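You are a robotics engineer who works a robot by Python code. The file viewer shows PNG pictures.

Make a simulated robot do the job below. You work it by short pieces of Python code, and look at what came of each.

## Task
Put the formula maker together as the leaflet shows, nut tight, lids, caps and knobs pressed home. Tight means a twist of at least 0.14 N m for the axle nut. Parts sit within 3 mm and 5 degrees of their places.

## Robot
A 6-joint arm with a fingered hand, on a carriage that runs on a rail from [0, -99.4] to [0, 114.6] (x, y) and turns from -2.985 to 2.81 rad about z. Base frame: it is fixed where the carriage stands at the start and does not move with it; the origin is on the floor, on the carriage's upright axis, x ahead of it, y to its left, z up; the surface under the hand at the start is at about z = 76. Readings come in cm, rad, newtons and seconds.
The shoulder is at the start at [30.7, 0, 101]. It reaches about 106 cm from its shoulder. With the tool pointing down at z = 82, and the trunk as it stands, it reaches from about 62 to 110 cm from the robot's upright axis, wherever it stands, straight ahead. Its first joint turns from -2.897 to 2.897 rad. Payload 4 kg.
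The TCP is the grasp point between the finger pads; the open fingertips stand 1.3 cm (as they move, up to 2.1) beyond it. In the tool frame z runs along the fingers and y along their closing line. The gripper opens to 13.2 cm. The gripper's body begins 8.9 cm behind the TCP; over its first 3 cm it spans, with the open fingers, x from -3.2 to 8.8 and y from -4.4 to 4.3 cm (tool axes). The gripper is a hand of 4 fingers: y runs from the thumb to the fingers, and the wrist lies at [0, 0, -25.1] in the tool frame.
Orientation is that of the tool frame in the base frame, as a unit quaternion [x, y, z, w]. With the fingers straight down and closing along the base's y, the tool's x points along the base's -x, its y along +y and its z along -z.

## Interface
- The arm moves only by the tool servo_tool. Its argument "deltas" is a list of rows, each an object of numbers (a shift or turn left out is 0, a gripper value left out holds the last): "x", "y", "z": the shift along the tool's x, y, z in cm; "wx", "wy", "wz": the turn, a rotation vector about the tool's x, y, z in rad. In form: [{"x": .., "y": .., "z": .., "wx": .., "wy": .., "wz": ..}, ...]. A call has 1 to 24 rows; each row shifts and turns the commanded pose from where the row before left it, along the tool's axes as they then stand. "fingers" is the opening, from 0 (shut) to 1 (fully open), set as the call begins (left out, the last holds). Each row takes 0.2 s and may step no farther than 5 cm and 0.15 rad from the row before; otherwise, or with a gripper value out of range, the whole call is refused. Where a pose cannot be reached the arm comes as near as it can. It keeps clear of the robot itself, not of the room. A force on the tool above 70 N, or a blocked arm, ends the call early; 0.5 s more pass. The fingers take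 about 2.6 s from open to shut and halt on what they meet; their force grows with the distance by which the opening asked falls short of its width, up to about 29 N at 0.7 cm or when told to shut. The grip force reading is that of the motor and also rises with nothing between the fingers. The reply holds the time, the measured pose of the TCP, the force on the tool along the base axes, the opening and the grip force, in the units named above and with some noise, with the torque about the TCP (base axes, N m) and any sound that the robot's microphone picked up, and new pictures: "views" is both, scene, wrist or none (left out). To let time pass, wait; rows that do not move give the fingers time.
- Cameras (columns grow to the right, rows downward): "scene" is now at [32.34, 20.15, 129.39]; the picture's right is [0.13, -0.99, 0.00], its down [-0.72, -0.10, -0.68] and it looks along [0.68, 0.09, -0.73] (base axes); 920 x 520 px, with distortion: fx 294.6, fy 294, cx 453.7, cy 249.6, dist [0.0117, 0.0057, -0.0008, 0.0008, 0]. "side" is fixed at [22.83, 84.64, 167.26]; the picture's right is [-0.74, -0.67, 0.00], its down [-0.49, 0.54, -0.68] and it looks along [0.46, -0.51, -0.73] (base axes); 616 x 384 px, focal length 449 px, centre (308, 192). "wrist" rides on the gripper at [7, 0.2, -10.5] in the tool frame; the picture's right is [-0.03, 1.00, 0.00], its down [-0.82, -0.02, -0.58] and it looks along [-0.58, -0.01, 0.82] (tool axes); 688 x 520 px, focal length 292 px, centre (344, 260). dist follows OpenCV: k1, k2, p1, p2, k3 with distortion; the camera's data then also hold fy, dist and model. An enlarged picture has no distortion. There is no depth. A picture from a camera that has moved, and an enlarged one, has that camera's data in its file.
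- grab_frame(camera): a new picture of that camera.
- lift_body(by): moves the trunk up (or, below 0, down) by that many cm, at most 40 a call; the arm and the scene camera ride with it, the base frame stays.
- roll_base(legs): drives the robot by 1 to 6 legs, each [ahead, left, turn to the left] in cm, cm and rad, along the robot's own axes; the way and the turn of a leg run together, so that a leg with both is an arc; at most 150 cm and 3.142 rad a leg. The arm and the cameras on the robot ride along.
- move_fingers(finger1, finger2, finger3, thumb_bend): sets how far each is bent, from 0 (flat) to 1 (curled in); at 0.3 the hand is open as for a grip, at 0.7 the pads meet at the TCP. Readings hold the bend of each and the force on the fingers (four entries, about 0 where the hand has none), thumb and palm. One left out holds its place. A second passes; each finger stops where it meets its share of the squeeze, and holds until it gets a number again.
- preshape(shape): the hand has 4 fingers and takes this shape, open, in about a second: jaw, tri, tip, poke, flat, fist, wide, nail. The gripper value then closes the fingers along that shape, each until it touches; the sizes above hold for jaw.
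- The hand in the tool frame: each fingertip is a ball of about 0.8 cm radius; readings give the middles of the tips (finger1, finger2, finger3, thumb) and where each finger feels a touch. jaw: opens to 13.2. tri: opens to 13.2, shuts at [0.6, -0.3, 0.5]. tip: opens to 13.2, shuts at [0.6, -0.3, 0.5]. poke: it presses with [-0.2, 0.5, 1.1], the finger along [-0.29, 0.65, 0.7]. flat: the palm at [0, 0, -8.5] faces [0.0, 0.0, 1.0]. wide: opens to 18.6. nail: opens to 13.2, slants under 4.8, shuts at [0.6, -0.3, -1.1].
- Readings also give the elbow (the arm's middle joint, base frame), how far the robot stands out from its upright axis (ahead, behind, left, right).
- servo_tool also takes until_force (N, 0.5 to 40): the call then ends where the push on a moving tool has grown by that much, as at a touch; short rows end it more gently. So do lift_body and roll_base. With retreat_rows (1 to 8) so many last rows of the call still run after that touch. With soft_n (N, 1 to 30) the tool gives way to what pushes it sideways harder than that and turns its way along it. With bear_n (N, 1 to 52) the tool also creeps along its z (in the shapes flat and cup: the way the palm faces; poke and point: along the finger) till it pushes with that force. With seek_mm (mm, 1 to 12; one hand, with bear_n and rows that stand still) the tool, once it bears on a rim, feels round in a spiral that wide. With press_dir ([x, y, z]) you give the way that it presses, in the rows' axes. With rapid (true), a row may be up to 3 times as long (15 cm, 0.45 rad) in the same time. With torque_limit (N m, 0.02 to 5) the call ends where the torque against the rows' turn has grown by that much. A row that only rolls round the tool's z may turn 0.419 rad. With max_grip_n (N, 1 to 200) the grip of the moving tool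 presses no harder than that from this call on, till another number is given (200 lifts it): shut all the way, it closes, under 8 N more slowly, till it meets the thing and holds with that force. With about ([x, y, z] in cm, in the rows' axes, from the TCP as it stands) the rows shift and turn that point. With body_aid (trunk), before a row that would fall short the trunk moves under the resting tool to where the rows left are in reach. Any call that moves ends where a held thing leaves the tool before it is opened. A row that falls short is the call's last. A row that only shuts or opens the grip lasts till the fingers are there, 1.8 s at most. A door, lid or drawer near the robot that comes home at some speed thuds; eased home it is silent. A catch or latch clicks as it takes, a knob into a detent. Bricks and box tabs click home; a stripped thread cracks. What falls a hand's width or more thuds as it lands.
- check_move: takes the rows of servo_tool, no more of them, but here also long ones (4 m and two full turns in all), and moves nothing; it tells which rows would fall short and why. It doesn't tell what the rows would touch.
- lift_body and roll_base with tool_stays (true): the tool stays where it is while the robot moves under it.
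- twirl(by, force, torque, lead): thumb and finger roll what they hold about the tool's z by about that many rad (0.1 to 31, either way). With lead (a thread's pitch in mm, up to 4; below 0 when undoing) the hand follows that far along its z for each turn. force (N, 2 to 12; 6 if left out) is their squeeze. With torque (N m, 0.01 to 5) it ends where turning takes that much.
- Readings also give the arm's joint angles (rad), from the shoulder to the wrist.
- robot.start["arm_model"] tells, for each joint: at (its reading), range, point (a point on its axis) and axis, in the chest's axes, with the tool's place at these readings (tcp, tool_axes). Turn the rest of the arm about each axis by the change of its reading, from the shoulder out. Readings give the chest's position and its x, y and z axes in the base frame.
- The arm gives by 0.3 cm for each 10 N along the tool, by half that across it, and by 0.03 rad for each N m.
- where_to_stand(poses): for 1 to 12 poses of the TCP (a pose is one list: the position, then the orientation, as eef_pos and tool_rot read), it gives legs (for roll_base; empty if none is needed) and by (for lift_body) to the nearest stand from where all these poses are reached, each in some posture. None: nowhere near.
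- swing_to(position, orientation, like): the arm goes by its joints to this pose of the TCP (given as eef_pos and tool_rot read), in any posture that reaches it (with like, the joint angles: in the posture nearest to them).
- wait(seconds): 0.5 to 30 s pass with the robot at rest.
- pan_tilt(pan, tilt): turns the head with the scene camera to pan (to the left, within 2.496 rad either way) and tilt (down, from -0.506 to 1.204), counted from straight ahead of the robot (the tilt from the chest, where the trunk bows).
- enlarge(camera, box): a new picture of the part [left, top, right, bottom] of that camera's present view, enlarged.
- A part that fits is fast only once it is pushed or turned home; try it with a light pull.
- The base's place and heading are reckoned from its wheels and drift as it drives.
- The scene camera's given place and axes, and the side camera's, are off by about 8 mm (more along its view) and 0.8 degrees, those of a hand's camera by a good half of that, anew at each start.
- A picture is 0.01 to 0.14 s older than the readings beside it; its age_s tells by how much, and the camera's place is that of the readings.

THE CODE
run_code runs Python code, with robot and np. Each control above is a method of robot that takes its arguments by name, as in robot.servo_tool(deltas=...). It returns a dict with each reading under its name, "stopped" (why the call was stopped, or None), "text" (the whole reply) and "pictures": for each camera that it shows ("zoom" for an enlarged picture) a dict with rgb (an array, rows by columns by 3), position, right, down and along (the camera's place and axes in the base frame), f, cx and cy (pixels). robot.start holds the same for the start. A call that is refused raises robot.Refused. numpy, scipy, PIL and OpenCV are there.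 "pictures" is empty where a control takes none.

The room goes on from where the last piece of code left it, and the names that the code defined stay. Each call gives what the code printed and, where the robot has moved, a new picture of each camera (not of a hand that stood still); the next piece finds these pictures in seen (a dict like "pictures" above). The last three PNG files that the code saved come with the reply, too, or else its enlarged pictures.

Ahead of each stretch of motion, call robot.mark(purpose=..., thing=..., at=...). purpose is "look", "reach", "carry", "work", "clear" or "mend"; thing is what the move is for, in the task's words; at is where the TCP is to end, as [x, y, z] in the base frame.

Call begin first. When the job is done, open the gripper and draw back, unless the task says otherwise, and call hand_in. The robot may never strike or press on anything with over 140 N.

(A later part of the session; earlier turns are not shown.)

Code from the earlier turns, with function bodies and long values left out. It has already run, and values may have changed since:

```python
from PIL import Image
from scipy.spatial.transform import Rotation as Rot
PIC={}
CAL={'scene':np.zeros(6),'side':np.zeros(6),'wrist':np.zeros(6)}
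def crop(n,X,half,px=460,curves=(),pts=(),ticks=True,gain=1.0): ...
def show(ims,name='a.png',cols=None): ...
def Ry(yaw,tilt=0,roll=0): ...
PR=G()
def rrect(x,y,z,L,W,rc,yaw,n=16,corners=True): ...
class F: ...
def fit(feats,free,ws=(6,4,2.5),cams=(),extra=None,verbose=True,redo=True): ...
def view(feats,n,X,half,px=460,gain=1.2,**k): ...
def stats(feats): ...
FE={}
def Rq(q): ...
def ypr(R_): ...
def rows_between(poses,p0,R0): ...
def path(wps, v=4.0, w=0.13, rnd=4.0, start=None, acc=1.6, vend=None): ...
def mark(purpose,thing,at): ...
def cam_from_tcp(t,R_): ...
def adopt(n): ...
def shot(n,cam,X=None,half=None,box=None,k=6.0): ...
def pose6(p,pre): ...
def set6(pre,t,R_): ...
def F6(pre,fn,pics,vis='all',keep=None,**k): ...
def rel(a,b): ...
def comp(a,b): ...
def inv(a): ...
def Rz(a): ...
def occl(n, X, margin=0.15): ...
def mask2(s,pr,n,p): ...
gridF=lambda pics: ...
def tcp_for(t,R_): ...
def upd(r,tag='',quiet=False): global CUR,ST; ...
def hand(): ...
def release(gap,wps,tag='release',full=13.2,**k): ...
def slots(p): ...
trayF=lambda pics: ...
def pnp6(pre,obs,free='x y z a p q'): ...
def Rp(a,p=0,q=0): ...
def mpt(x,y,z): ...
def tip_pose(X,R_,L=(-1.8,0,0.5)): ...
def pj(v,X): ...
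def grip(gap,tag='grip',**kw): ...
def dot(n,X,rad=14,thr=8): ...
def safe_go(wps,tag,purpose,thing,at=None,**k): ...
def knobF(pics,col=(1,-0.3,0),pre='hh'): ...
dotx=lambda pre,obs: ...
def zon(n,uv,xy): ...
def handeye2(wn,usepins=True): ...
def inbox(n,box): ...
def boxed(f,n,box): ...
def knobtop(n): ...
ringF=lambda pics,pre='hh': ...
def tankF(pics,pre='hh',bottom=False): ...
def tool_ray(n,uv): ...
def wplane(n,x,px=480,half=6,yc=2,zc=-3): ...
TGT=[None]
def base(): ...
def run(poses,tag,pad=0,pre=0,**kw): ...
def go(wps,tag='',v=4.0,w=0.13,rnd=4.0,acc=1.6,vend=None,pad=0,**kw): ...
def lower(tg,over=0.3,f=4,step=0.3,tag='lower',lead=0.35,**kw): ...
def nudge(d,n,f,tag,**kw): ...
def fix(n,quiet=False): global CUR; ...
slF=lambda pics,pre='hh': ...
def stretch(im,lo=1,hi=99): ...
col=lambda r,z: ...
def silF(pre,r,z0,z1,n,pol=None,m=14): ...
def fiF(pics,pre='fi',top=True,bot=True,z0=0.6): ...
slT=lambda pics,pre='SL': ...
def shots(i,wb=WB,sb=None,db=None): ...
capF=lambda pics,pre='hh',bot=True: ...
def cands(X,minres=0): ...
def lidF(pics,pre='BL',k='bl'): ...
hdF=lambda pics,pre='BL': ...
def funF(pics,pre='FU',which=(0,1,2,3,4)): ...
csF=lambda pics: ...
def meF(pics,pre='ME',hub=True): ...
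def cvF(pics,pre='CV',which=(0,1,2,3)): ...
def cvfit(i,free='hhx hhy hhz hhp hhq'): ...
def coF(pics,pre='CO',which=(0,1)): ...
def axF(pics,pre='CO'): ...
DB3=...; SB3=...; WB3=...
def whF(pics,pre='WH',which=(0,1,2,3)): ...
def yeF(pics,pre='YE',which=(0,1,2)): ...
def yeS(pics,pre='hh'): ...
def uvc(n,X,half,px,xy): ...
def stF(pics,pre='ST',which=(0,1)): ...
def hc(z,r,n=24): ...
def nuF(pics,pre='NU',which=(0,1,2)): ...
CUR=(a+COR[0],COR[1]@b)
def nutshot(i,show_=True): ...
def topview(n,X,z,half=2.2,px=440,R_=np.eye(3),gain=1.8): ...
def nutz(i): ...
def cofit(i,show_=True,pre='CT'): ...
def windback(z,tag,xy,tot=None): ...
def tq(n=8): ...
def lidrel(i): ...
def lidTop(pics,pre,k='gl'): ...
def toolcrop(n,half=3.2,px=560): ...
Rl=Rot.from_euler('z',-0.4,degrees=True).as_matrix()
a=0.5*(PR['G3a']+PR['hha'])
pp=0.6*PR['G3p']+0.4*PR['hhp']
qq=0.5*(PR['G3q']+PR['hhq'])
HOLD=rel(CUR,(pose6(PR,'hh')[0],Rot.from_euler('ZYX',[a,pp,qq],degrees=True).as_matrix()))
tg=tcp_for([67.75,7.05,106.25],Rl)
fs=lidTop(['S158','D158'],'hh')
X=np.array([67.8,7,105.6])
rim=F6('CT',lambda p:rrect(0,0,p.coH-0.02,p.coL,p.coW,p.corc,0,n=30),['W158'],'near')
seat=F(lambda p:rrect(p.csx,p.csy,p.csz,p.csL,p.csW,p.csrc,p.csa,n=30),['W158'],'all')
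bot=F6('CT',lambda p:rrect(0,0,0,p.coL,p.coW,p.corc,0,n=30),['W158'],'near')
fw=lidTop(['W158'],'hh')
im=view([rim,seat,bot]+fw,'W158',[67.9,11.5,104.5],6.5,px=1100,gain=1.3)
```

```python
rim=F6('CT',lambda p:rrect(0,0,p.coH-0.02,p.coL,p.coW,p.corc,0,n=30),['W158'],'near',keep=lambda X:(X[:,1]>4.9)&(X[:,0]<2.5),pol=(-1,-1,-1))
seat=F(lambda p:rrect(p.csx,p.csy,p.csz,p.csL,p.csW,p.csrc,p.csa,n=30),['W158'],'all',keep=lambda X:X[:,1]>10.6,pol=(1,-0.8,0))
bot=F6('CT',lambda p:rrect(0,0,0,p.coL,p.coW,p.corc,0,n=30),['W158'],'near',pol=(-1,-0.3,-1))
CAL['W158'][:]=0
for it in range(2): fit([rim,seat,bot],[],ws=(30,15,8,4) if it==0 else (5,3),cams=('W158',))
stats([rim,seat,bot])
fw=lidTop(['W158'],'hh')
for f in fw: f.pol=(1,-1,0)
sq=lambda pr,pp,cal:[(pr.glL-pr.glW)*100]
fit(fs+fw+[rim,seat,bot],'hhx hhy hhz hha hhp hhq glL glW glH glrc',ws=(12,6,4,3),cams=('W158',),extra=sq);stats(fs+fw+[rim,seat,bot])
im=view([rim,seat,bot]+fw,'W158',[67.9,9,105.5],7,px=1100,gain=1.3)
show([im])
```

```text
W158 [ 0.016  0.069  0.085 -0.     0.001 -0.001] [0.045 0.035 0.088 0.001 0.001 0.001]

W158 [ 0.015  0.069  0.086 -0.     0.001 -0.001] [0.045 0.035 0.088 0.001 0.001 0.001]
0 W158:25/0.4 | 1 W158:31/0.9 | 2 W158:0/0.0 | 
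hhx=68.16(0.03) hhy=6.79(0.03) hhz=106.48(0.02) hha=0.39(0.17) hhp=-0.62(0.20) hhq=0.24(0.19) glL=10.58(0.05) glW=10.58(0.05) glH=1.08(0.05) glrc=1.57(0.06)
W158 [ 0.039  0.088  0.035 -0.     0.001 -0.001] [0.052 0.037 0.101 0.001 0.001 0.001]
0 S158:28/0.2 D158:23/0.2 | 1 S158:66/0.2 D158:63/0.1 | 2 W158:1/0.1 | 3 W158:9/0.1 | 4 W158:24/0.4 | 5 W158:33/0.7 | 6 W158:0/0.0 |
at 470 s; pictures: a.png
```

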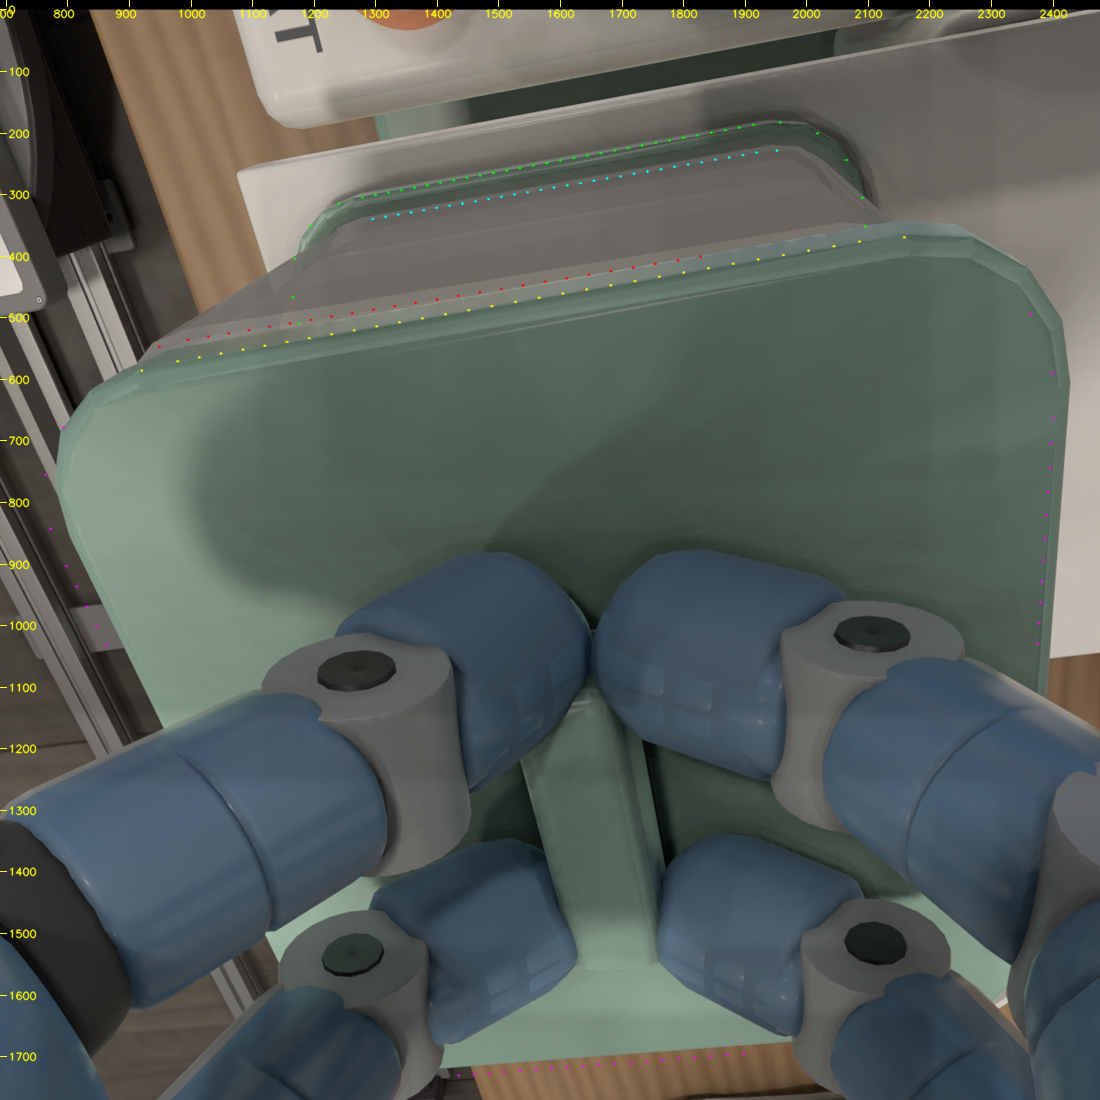

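```python
HOLD=rel(CUR,pose6(PR,'hh'));print(HOLD[0])
Rl=Rot.from_euler('z',-0.4,degrees=True).as_matrix()
tg=tcp_for([67.73,7.05,105.65],Rl);print(tg[0],ypr(tg[1]),base()[0],CUR[0])
TGT[0]=None
r=lower(tg,over=0.0,f=3,step=0.25,tag='centre',lead=0.5);hand()
def lidfit(i):
    shots(i,WB3,SB3,DB3);S,D,W='S%d'%i,'D%d'%i,'W%d'%i
    set6('hh',*comp(CUR,HOLD));t0,R0_=pose6(PR,'hh');print('pred',np.round(t0,2))
    fs=lidTop([S,D],'hh')
    for f in fs: f.pol=(1,-1,0)
    fit(fs,'hhx hhy hhz hha hhp hhq',ws=(8,5,3),extra=lambda pr,pp,cal:[(pr.hhz-t0[2])/0.05]);stats(fs)
    fc=[F6('CT',lambda p:rrect(0,0,p.coH-0.02,p.coL,p.coW,p.corc,0,n=30),[S,D,W],'near'),F6('CT',lambda p:rrect(0,0,0,p.coL,p.coW,p.corc,0,n=30),[S,D,W],'near')]
    X=np.array([67.8,7,104.5])
    show([view(fs+fc,n,X,7.8,px=800) for n in [S,D]]);return fs
fs=lidfit(159)
```

```text
[-0.36  -0.121  2.316]
[ 68.025   7.43  107.948] [-98.479  -1.465  -2.822] [ 68.102   7.127 108.639] [ 68.426   7.16  108.787]
[centre] t=471.0 tcp=[ 68.06   7.44 107.93] ypr=[-98.4  -1.6  -3. ] rd=[ 0.15 -0.17 -0.21] F=[0.0, 0.7, -0.5] T=[-0.01, 0.03, -0.01] gap=0.87 grip=11.1 stop=None 
   err [ 0.04  0.02 -0.02]
   tips [[1.78, 0.72, 0.38], [-1.83, 1.27, 0.34], [-1.86, -1.13, 0.47], [1.95, -0.93, 0.37]] bend [0.71, 0.68, 0.69, 0.68] ff [7.3, 9.0, 9.3, 0.0, 9.2, 0.1] [[1.67, 0.21, 0.35], [-1.94, 0.67, 0.43], [-1.83, -0.58, 0.34], [1.58, -0.9, 0.69]]
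pred [ 67.76   7.06 105.63]
hhx=67.73(0.03) hhy=7.07(0.03) hhz=105.62(0.03) hha=-0.25(0.24) hhp=0.25(0.14) hhq=0.05(0.12)
0 S159:28/0.1 D159:22/0.1 | 1 S159:67/0.2 D159:67/0.3 |
at 471 s; pictures: scene, wrist, side, a.png
```

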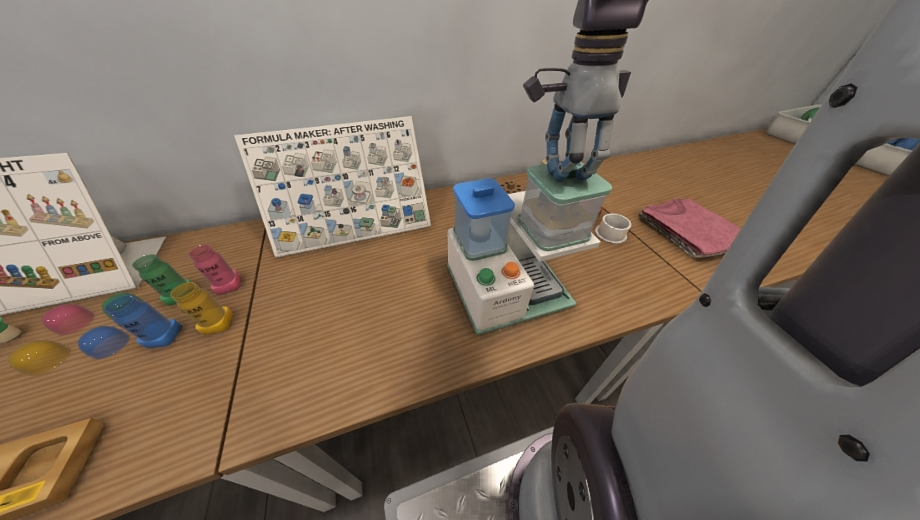

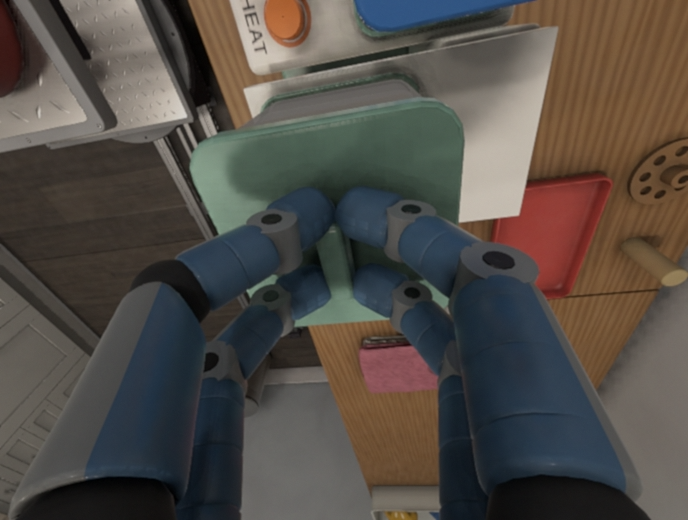

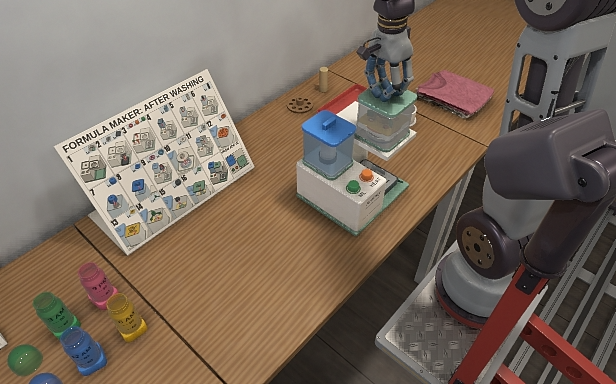

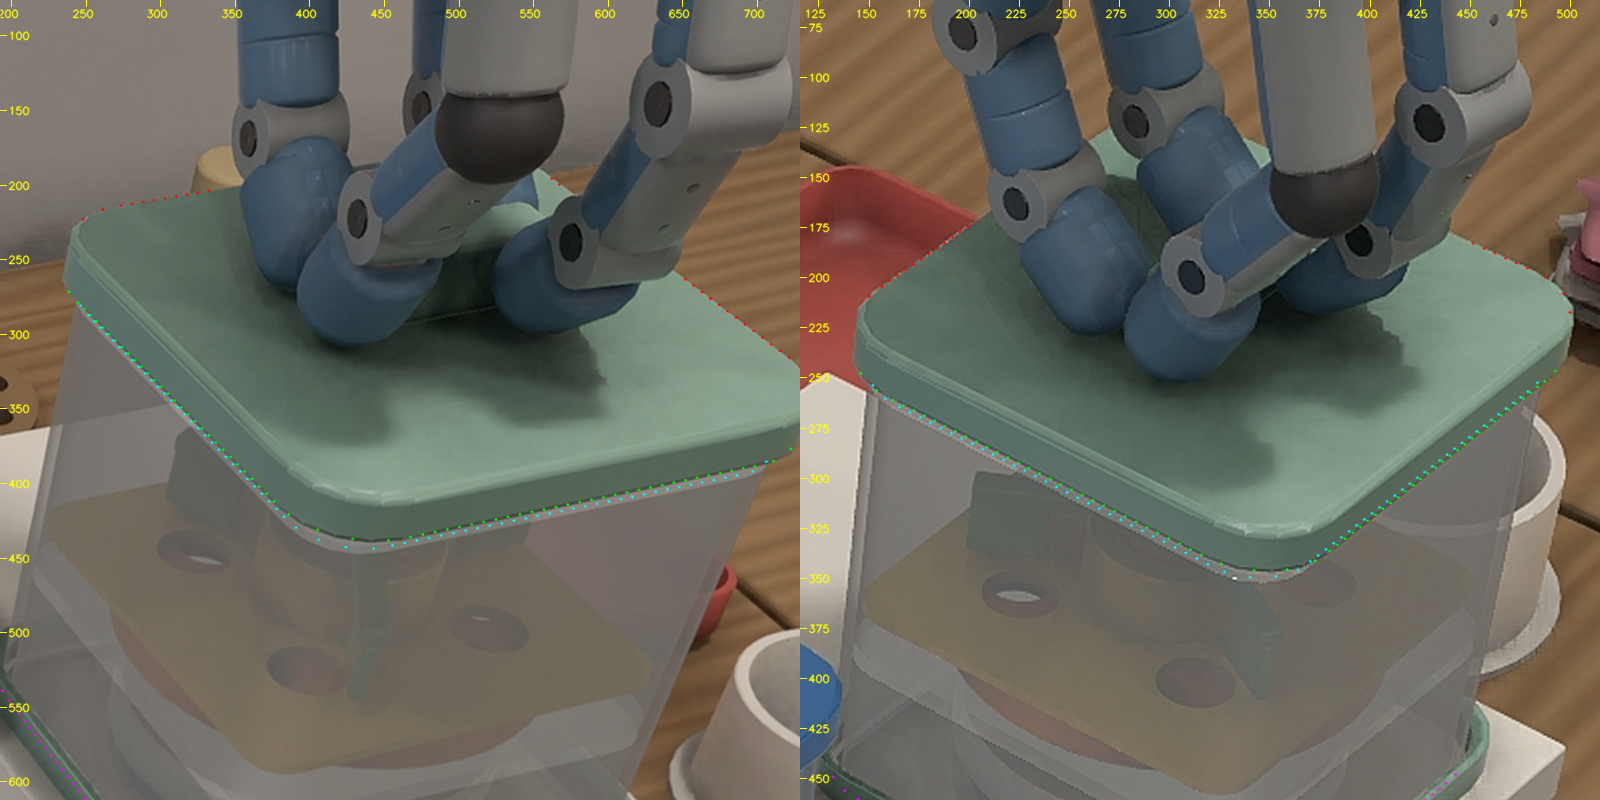

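```python
mark('work','green lid',[68.05,7.43,106.9])
TGT[0]=None
r=nudge([0,-0.01,-1.5],10,14,'press');hand()
print([l for l in r['text'].split('\n') if 'sound' in l or 'snap' in l or 'click' in l])
fs=lidfit(160)
```

```text
[press] t=473.2 tcp=[ 68.03   7.28 106.92] ypr=[-98.4  -1.6  -2.9] rd=[ 0.11 -0.08 -0.22] F=[-1.1, 0.5, 9.1] T=[0.04, 0.11, 0.06] gap=0.99 grip=16.4 stop=None 
   err [-0.03 -0.16  0.49]
   tips [[1.78, 0.72, 0.38], [-1.83, 1.27, 0.34], [-1.86, -1.13, 0.47], [1.94, -0.89, 0.29]] bend [0.71, 0.68, 0.69, 0.68] ff [11.7, 13.8, 13.3, 0.0, 14.3, 0.0] [[1.72, 0.2, 0.3], [-1.92, 0.65, 0.36], [-1.88, -0.57, 0.33], [1.54, -0.91, 0.97]]
[]
pred [ 67.73   6.89 104.62]
hhx=67.77(0.03) hhy=6.91(0.03) hhz=104.69(0.03) hha=-0.43(0.24) hhp=0.03(0.15) hhq=-0.02(0.13)
0 S160:27/0.2 D160:22/0.1 | 1 S160:67/0.2 D160:67/0.2 |
at 473 s; pictures: scene, wrist, side, a.png
```

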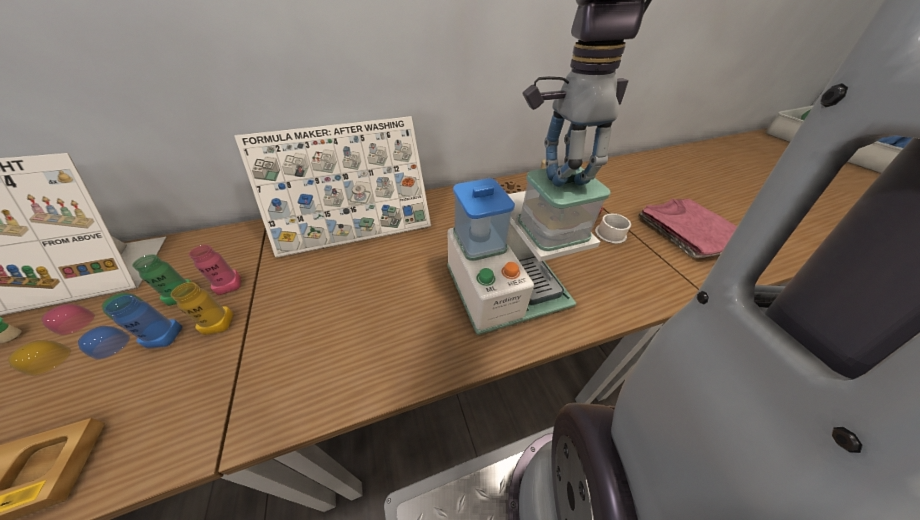

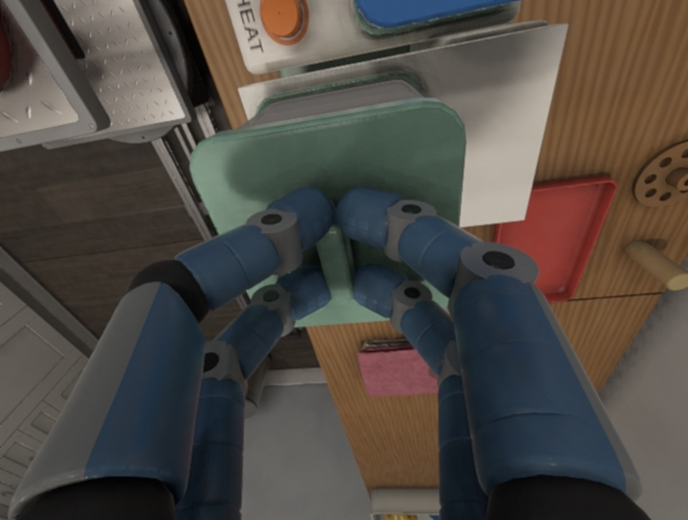

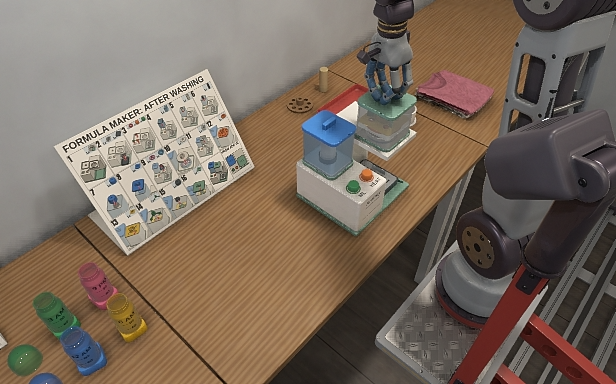

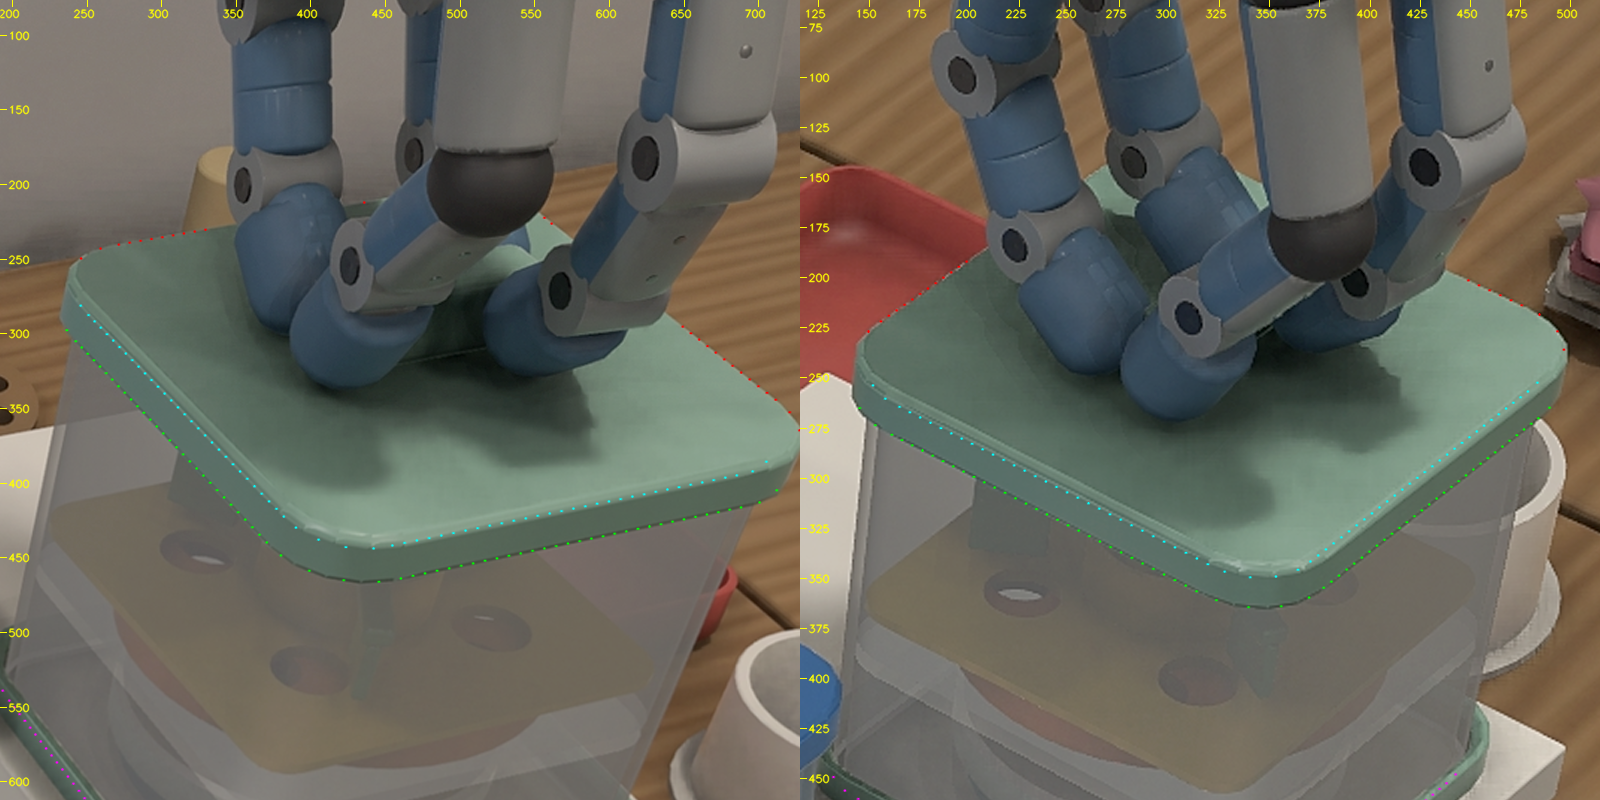

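```python
r=nudge([0,0,-0.7],5,17,'press2');hand()
print(r['text'])
fs=lidfit(161)
```

```text
[press2] t=474.6 tcp=[ 68.06   7.37 106.71] ypr=[-98.4  -1.6  -3. ] rd=[ 0.14 -0.14 -0.22] F=[-0.2, 0.7, 24.4] T=[0.04, 0.19, -0.03] gap=1.05 grip=16.1 stop=None heard: snap
   err [ 0.   -0.01  0.81]
   tips [[1.76, 0.58, 0.19], [-1.77, 1.08, 0.25], [-1.86, -1.13, 0.47], [1.94, -0.89, 0.29]] bend [0.72, 0.69, 0.69, 0.68] ff [14.5, 16.1, 17.0, 0.0, 17.3, 0.0] [[1.67, 0.06, 0.28], [-1.89, 0.58, 0.32], [-1.79, -0.65, 0.31], [1.56, -1.02, 0.95]]
clock: 474.6
eef_pos: [68.28, 7.21, 106.46]
tool_rot: [0.757, 0.653, -0.028, -0.011]
contact_force: [-0.2, 0.7, 24.4]
ft_torque: [0.04, 0.19, -0.03]
finger_gap: 1.05
grip_force: 16.1
shape: jaw
bend: [0.72, 0.69, 0.69, 0.68]
finger forces: [14.5, 16.1, 17.0, 0.0, 17.3, 0.0]
fingertips: [[1.76, 0.58, 0.19], [-1.77, 1.08, 0.25], [-1.86, -1.13, 0.47], [1.94, -0.89, 0.29]]
touch: [[1.67, 0.06, 0.28], [-1.89, 0.58, 0.32], [-1.79, -0.65, 0.31], [1.56, -1.02, 0.95]]
joint angles: [0.391, 0.08, 0.0, 1.96, -0.044, 1.147, -0.225]
elbow: [37.05, 21.18, 144.87]
joints allow a turn about the tool's z of: [3.142, -2.793]
trunk travel left (down, up): [-34.5, 28.3]
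robot x, y, heading: [-0.37, 24.16, 0.001]
stands out: [75.3, 30.0, 113.8, 146.2]
chest position: [30.04, 24.01, 103.01]
chest axes: [[1.0, 0.0023, 0.0006], [-0.0023, 1.0, -0.0002], [-0.0006, 0.0002, 1.0]]
head pan, tilt: [-0.328, 0.759]
heard: snap
pred [ 67.75   6.99 104.42]
hhx=67.80(0.03) hhy=6.89(0.04) hhz=104.54(0.03) hha=-0.54(0.26) hhp=0.06(0.16) hhq=0.02(0.13)
0 S161:27/0.4 D161:22/0.2 | 1 S161:67/0.3 D161:67/0.3 |
at 475 s; pictures: scene, wrist, side, a.png
```

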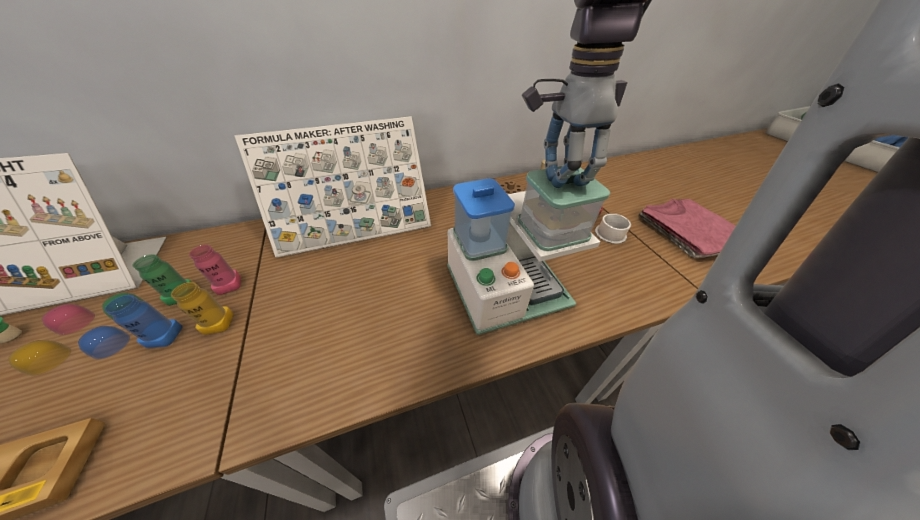

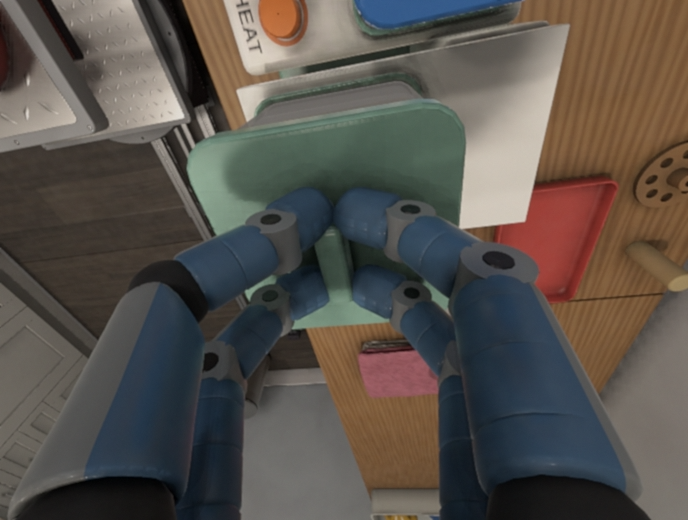

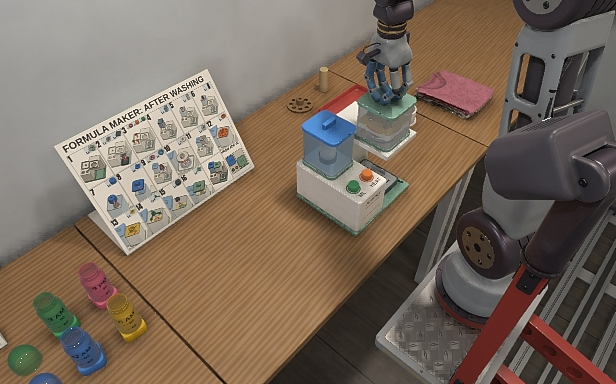

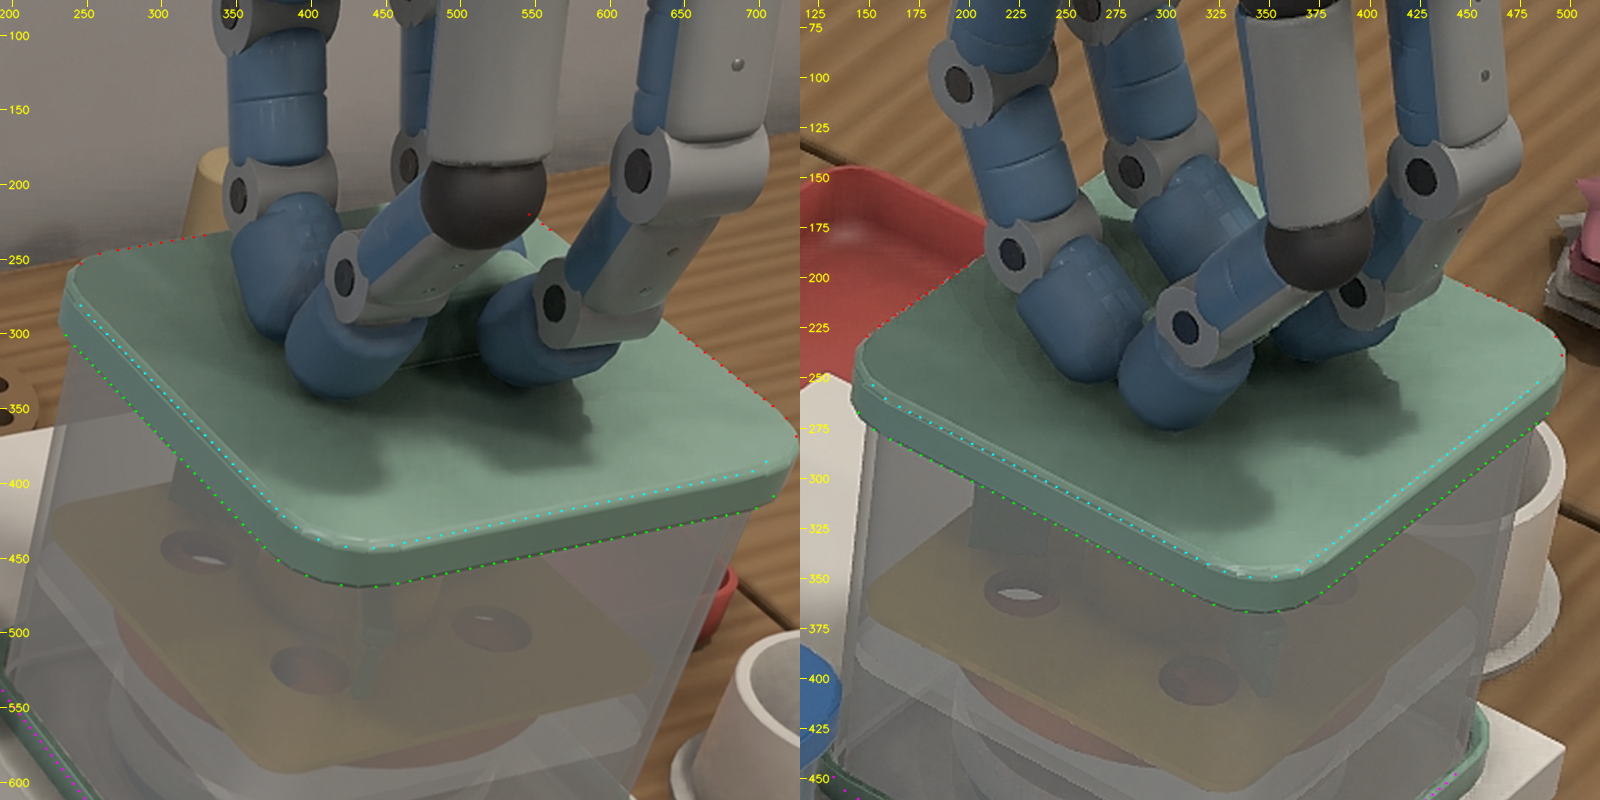

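```python
mark('clear','green lid',[68.05,7.35,106.9])
up=CUR[1].T@np.array([0,0,1.0])
rows=[dict(zip('xyz',map(float,up*d))) for d in (0.4,0.3,0.15)]
r=upd(robot.servo_tool(deltas=rows),'ease');hand()
if r['contact_force'][2]<7:
    r=upd(robot.servo_tool(deltas=[{'x':0.0}],fingers=2.8/13.2),'open');hand()
TGT[0]=None
shots(162,WB3,SB3,DB3)
fs=lidTop(['S162','D162'],'hh')
for f in fs: f.pol=(1,-1,0)
fit(fs,'hhx hhy hhz hha hhp hhq',ws=(8,5,3));stats(fs)
show([view(fs,n,[67.8,7,102],9,px=600) for n in ['S162','D162']]+[crop('W162',[67.8,7,106],6,px=600)])
```

```text
[ease] t=475.2 tcp=[ 68.12   7.4  106.73] ypr=[-98.6  -1.6  -3.1] rd=[ 0.11 -0.2  -0.16] F=[0.5, 0.5, 6.1] T=[-0.11, 0.11, -0.1] gap=0.98 grip=16.3 stop=None 
   tips [[1.76, 0.58, 0.19], [-1.77, 1.08, 0.25], [-1.86, -1.13, 0.47], [1.95, -0.88, 0.4]] bend [0.72, 0.69, 0.69, 0.68] ff [12.3, 14.5, 16.6, 0.0, 13.4, 0.0] [[1.65, 0.05, 0.28], [-1.86, 0.63, 0.37], [-1.81, -0.58, 0.35], [1.6, -1.0, 0.92]]
[open] t=477.6 tcp=[ 68.07   7.36 106.91] ypr=[-98.5  -1.6  -2.9] rd=[ 0.08 -0.16 -0.2 ] F=[-2.6, 0.5, 4.5] T=[0.04, -0.09, 0.03] gap=2.86 grip=0.0 stop=None mean force: [-0.36, 0.31, 2.22]
   tips [[1.79, 2.13, 0.42], [-1.78, 2.2, 0.53], [-1.75, -2.13, 0.52], [1.78, -2.25, 0.5]] bend [0.62, 0.61, 0.62, 0.61] ff [4.1, 0.9, 0.0, 0.1, 0.0, 0.0] [[2.29, 2.03, 1.36], [-1.43, 2.09, 1.53], None, None]
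hhx=67.75(0.03) hhy=6.96(0.04) hhz=104.61(0.03) hha=-0.54(0.24) hhp=0.12(0.15) hhq=0.10(0.12)
0 S162:23/0.1 D162:22/0.1 | 1 S162:67/0.1 D162:67/0.1 |
at 478 s; pictures: scene, wrist, side, a.png
```

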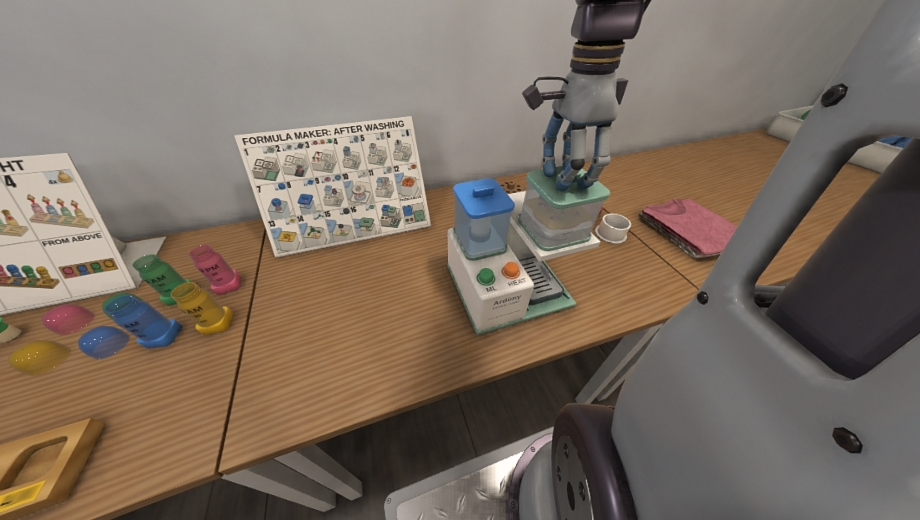

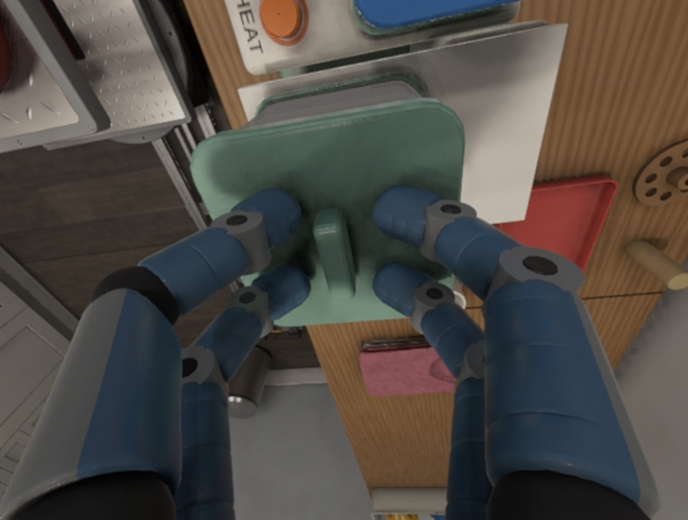

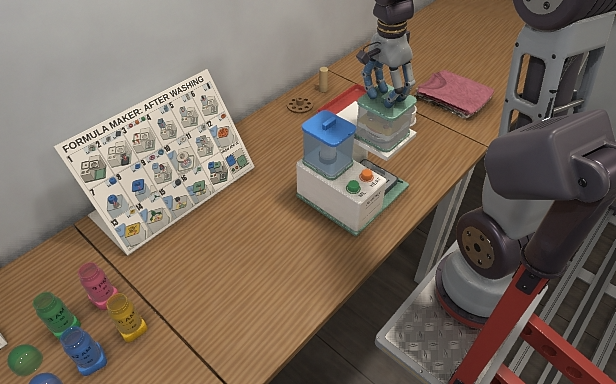

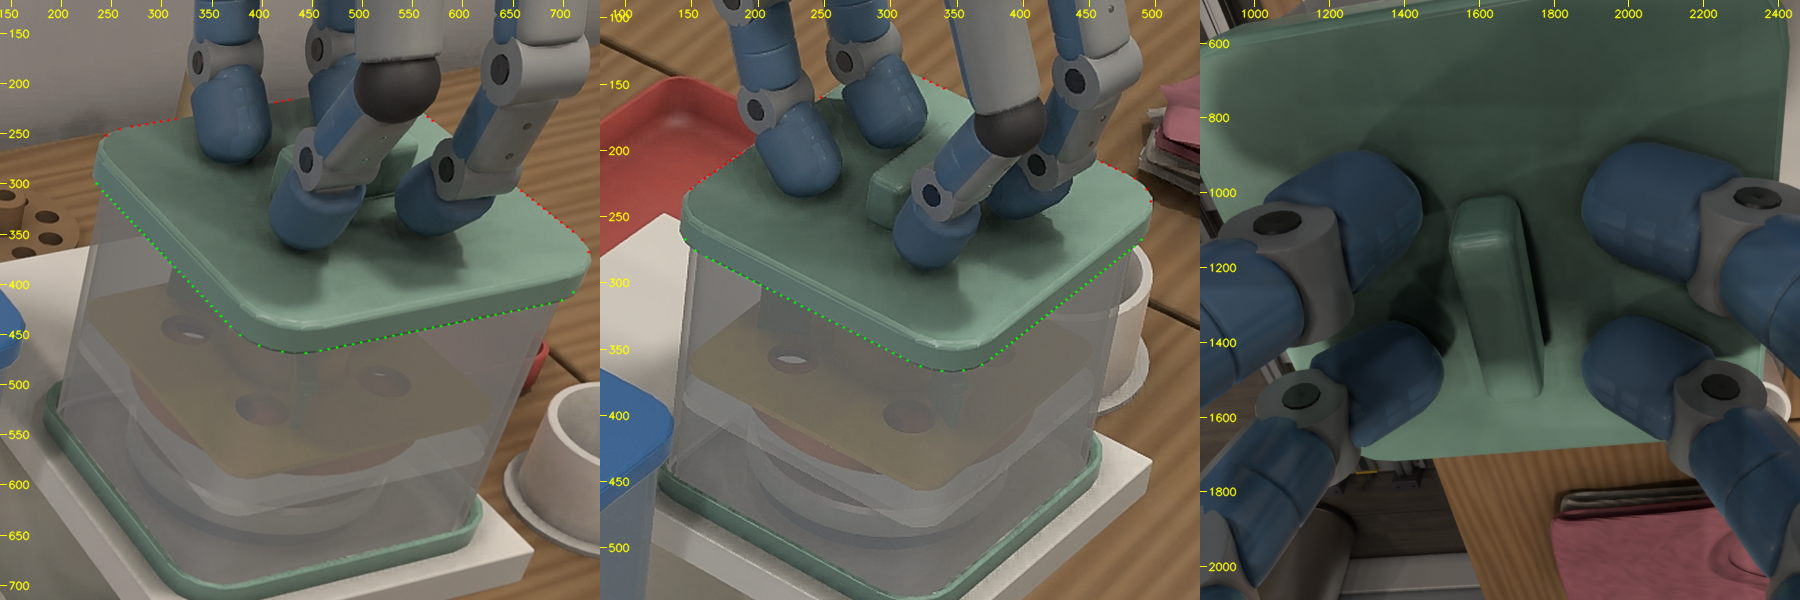

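```python
p0,R0=CUR
end=(np.array([64.0,4.0,123.0]),Ry(-95))
poses=path([(p0+np.array([0,0,6.0]),R0),end],3.0,0.13,3)
print(robot.check_move(deltas=rows_between(poses,*CUR))['text'],[np.round(p,1) for p,_ in poses])
mark('clear','formula maker',end[0])
rows=rows_between(poses,*CUR)
r=upd(robot.servo_tool(deltas=rows[:2]),'up')
if not r['stopped']: r=upd(robot.servo_tool(deltas=rows[2:],fingers=1.0),'back');hand()
a=robot.enlarge(camera='scene',box=[425,150,635,345])['pictures']['zoom']['rgb']
b=robot.enlarge(camera='side',box=[280,75,440,240])['pictures']['zoom']['rgb']
Image.fromarray(a).resize((a.shape[1]*2,a.shape[0]*2),Image.LANCZOS).save('fin_s.png')
Image.fromarray(b).resize((b.shape[1]*2,b.shape[0]*2),Image.LANCZOS).save('fin_d.png')
```

```text
every row is in reach
fingertips at the last pose, as now bent (base frame): [[66.4, 5.4, 122.0], [66.2, 1.8, 121.9], [61.8, 2.2, 121.9], [62.1, 5.8, 121.9]] [array([ 68.1,   7.4, 107.8]), array([ 68.1,   7.4, 110.2]), array([ 67.8,   7.1, 113. ]), array([ 66.9,   6.4, 115.7]), array([ 65.9,   5.6, 118.2]), array([ 64.9,   4.8, 120.7]), array([ 64.3,   4.2, 122.3]), array([ 64.,   4., 123.])]
[up] t=478.7 tcp=[ 68.     7.41 109.87] ypr=[-98.4  -1.5  -2.9] rd=[ 0.13 -0.12 -0.27] F=[0.6, -0.8, 0.0] T=[0.01, -0.01, -0.01] gap=2.86 grip=0.1 stop=None 
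[back] t=480.3 tcp=[ 63.88   3.94 122.58] ypr=[-95.1  -0.1   0. ] rd=[ 0.11 -0.12 -0.29] F=[0.7, 0.3, 0.9] T=[-0.01, -0.02, 0.0] gap=11.66 grip=0.0 stop=None 
   tips [[1.74, 7.02, 0.58], [-1.84, 6.87, 0.5], [-1.73, -6.9, 0.57], [1.71, -6.91, 0.62]] bend [0.33, 0.33, 0.33, 0.35] ff [0.0, 0.1, 0.1, 0.0, 0.0, 0.1]
at 480 s; pictures: scene, wrist, side, fin_s.png, fin_d.png
```

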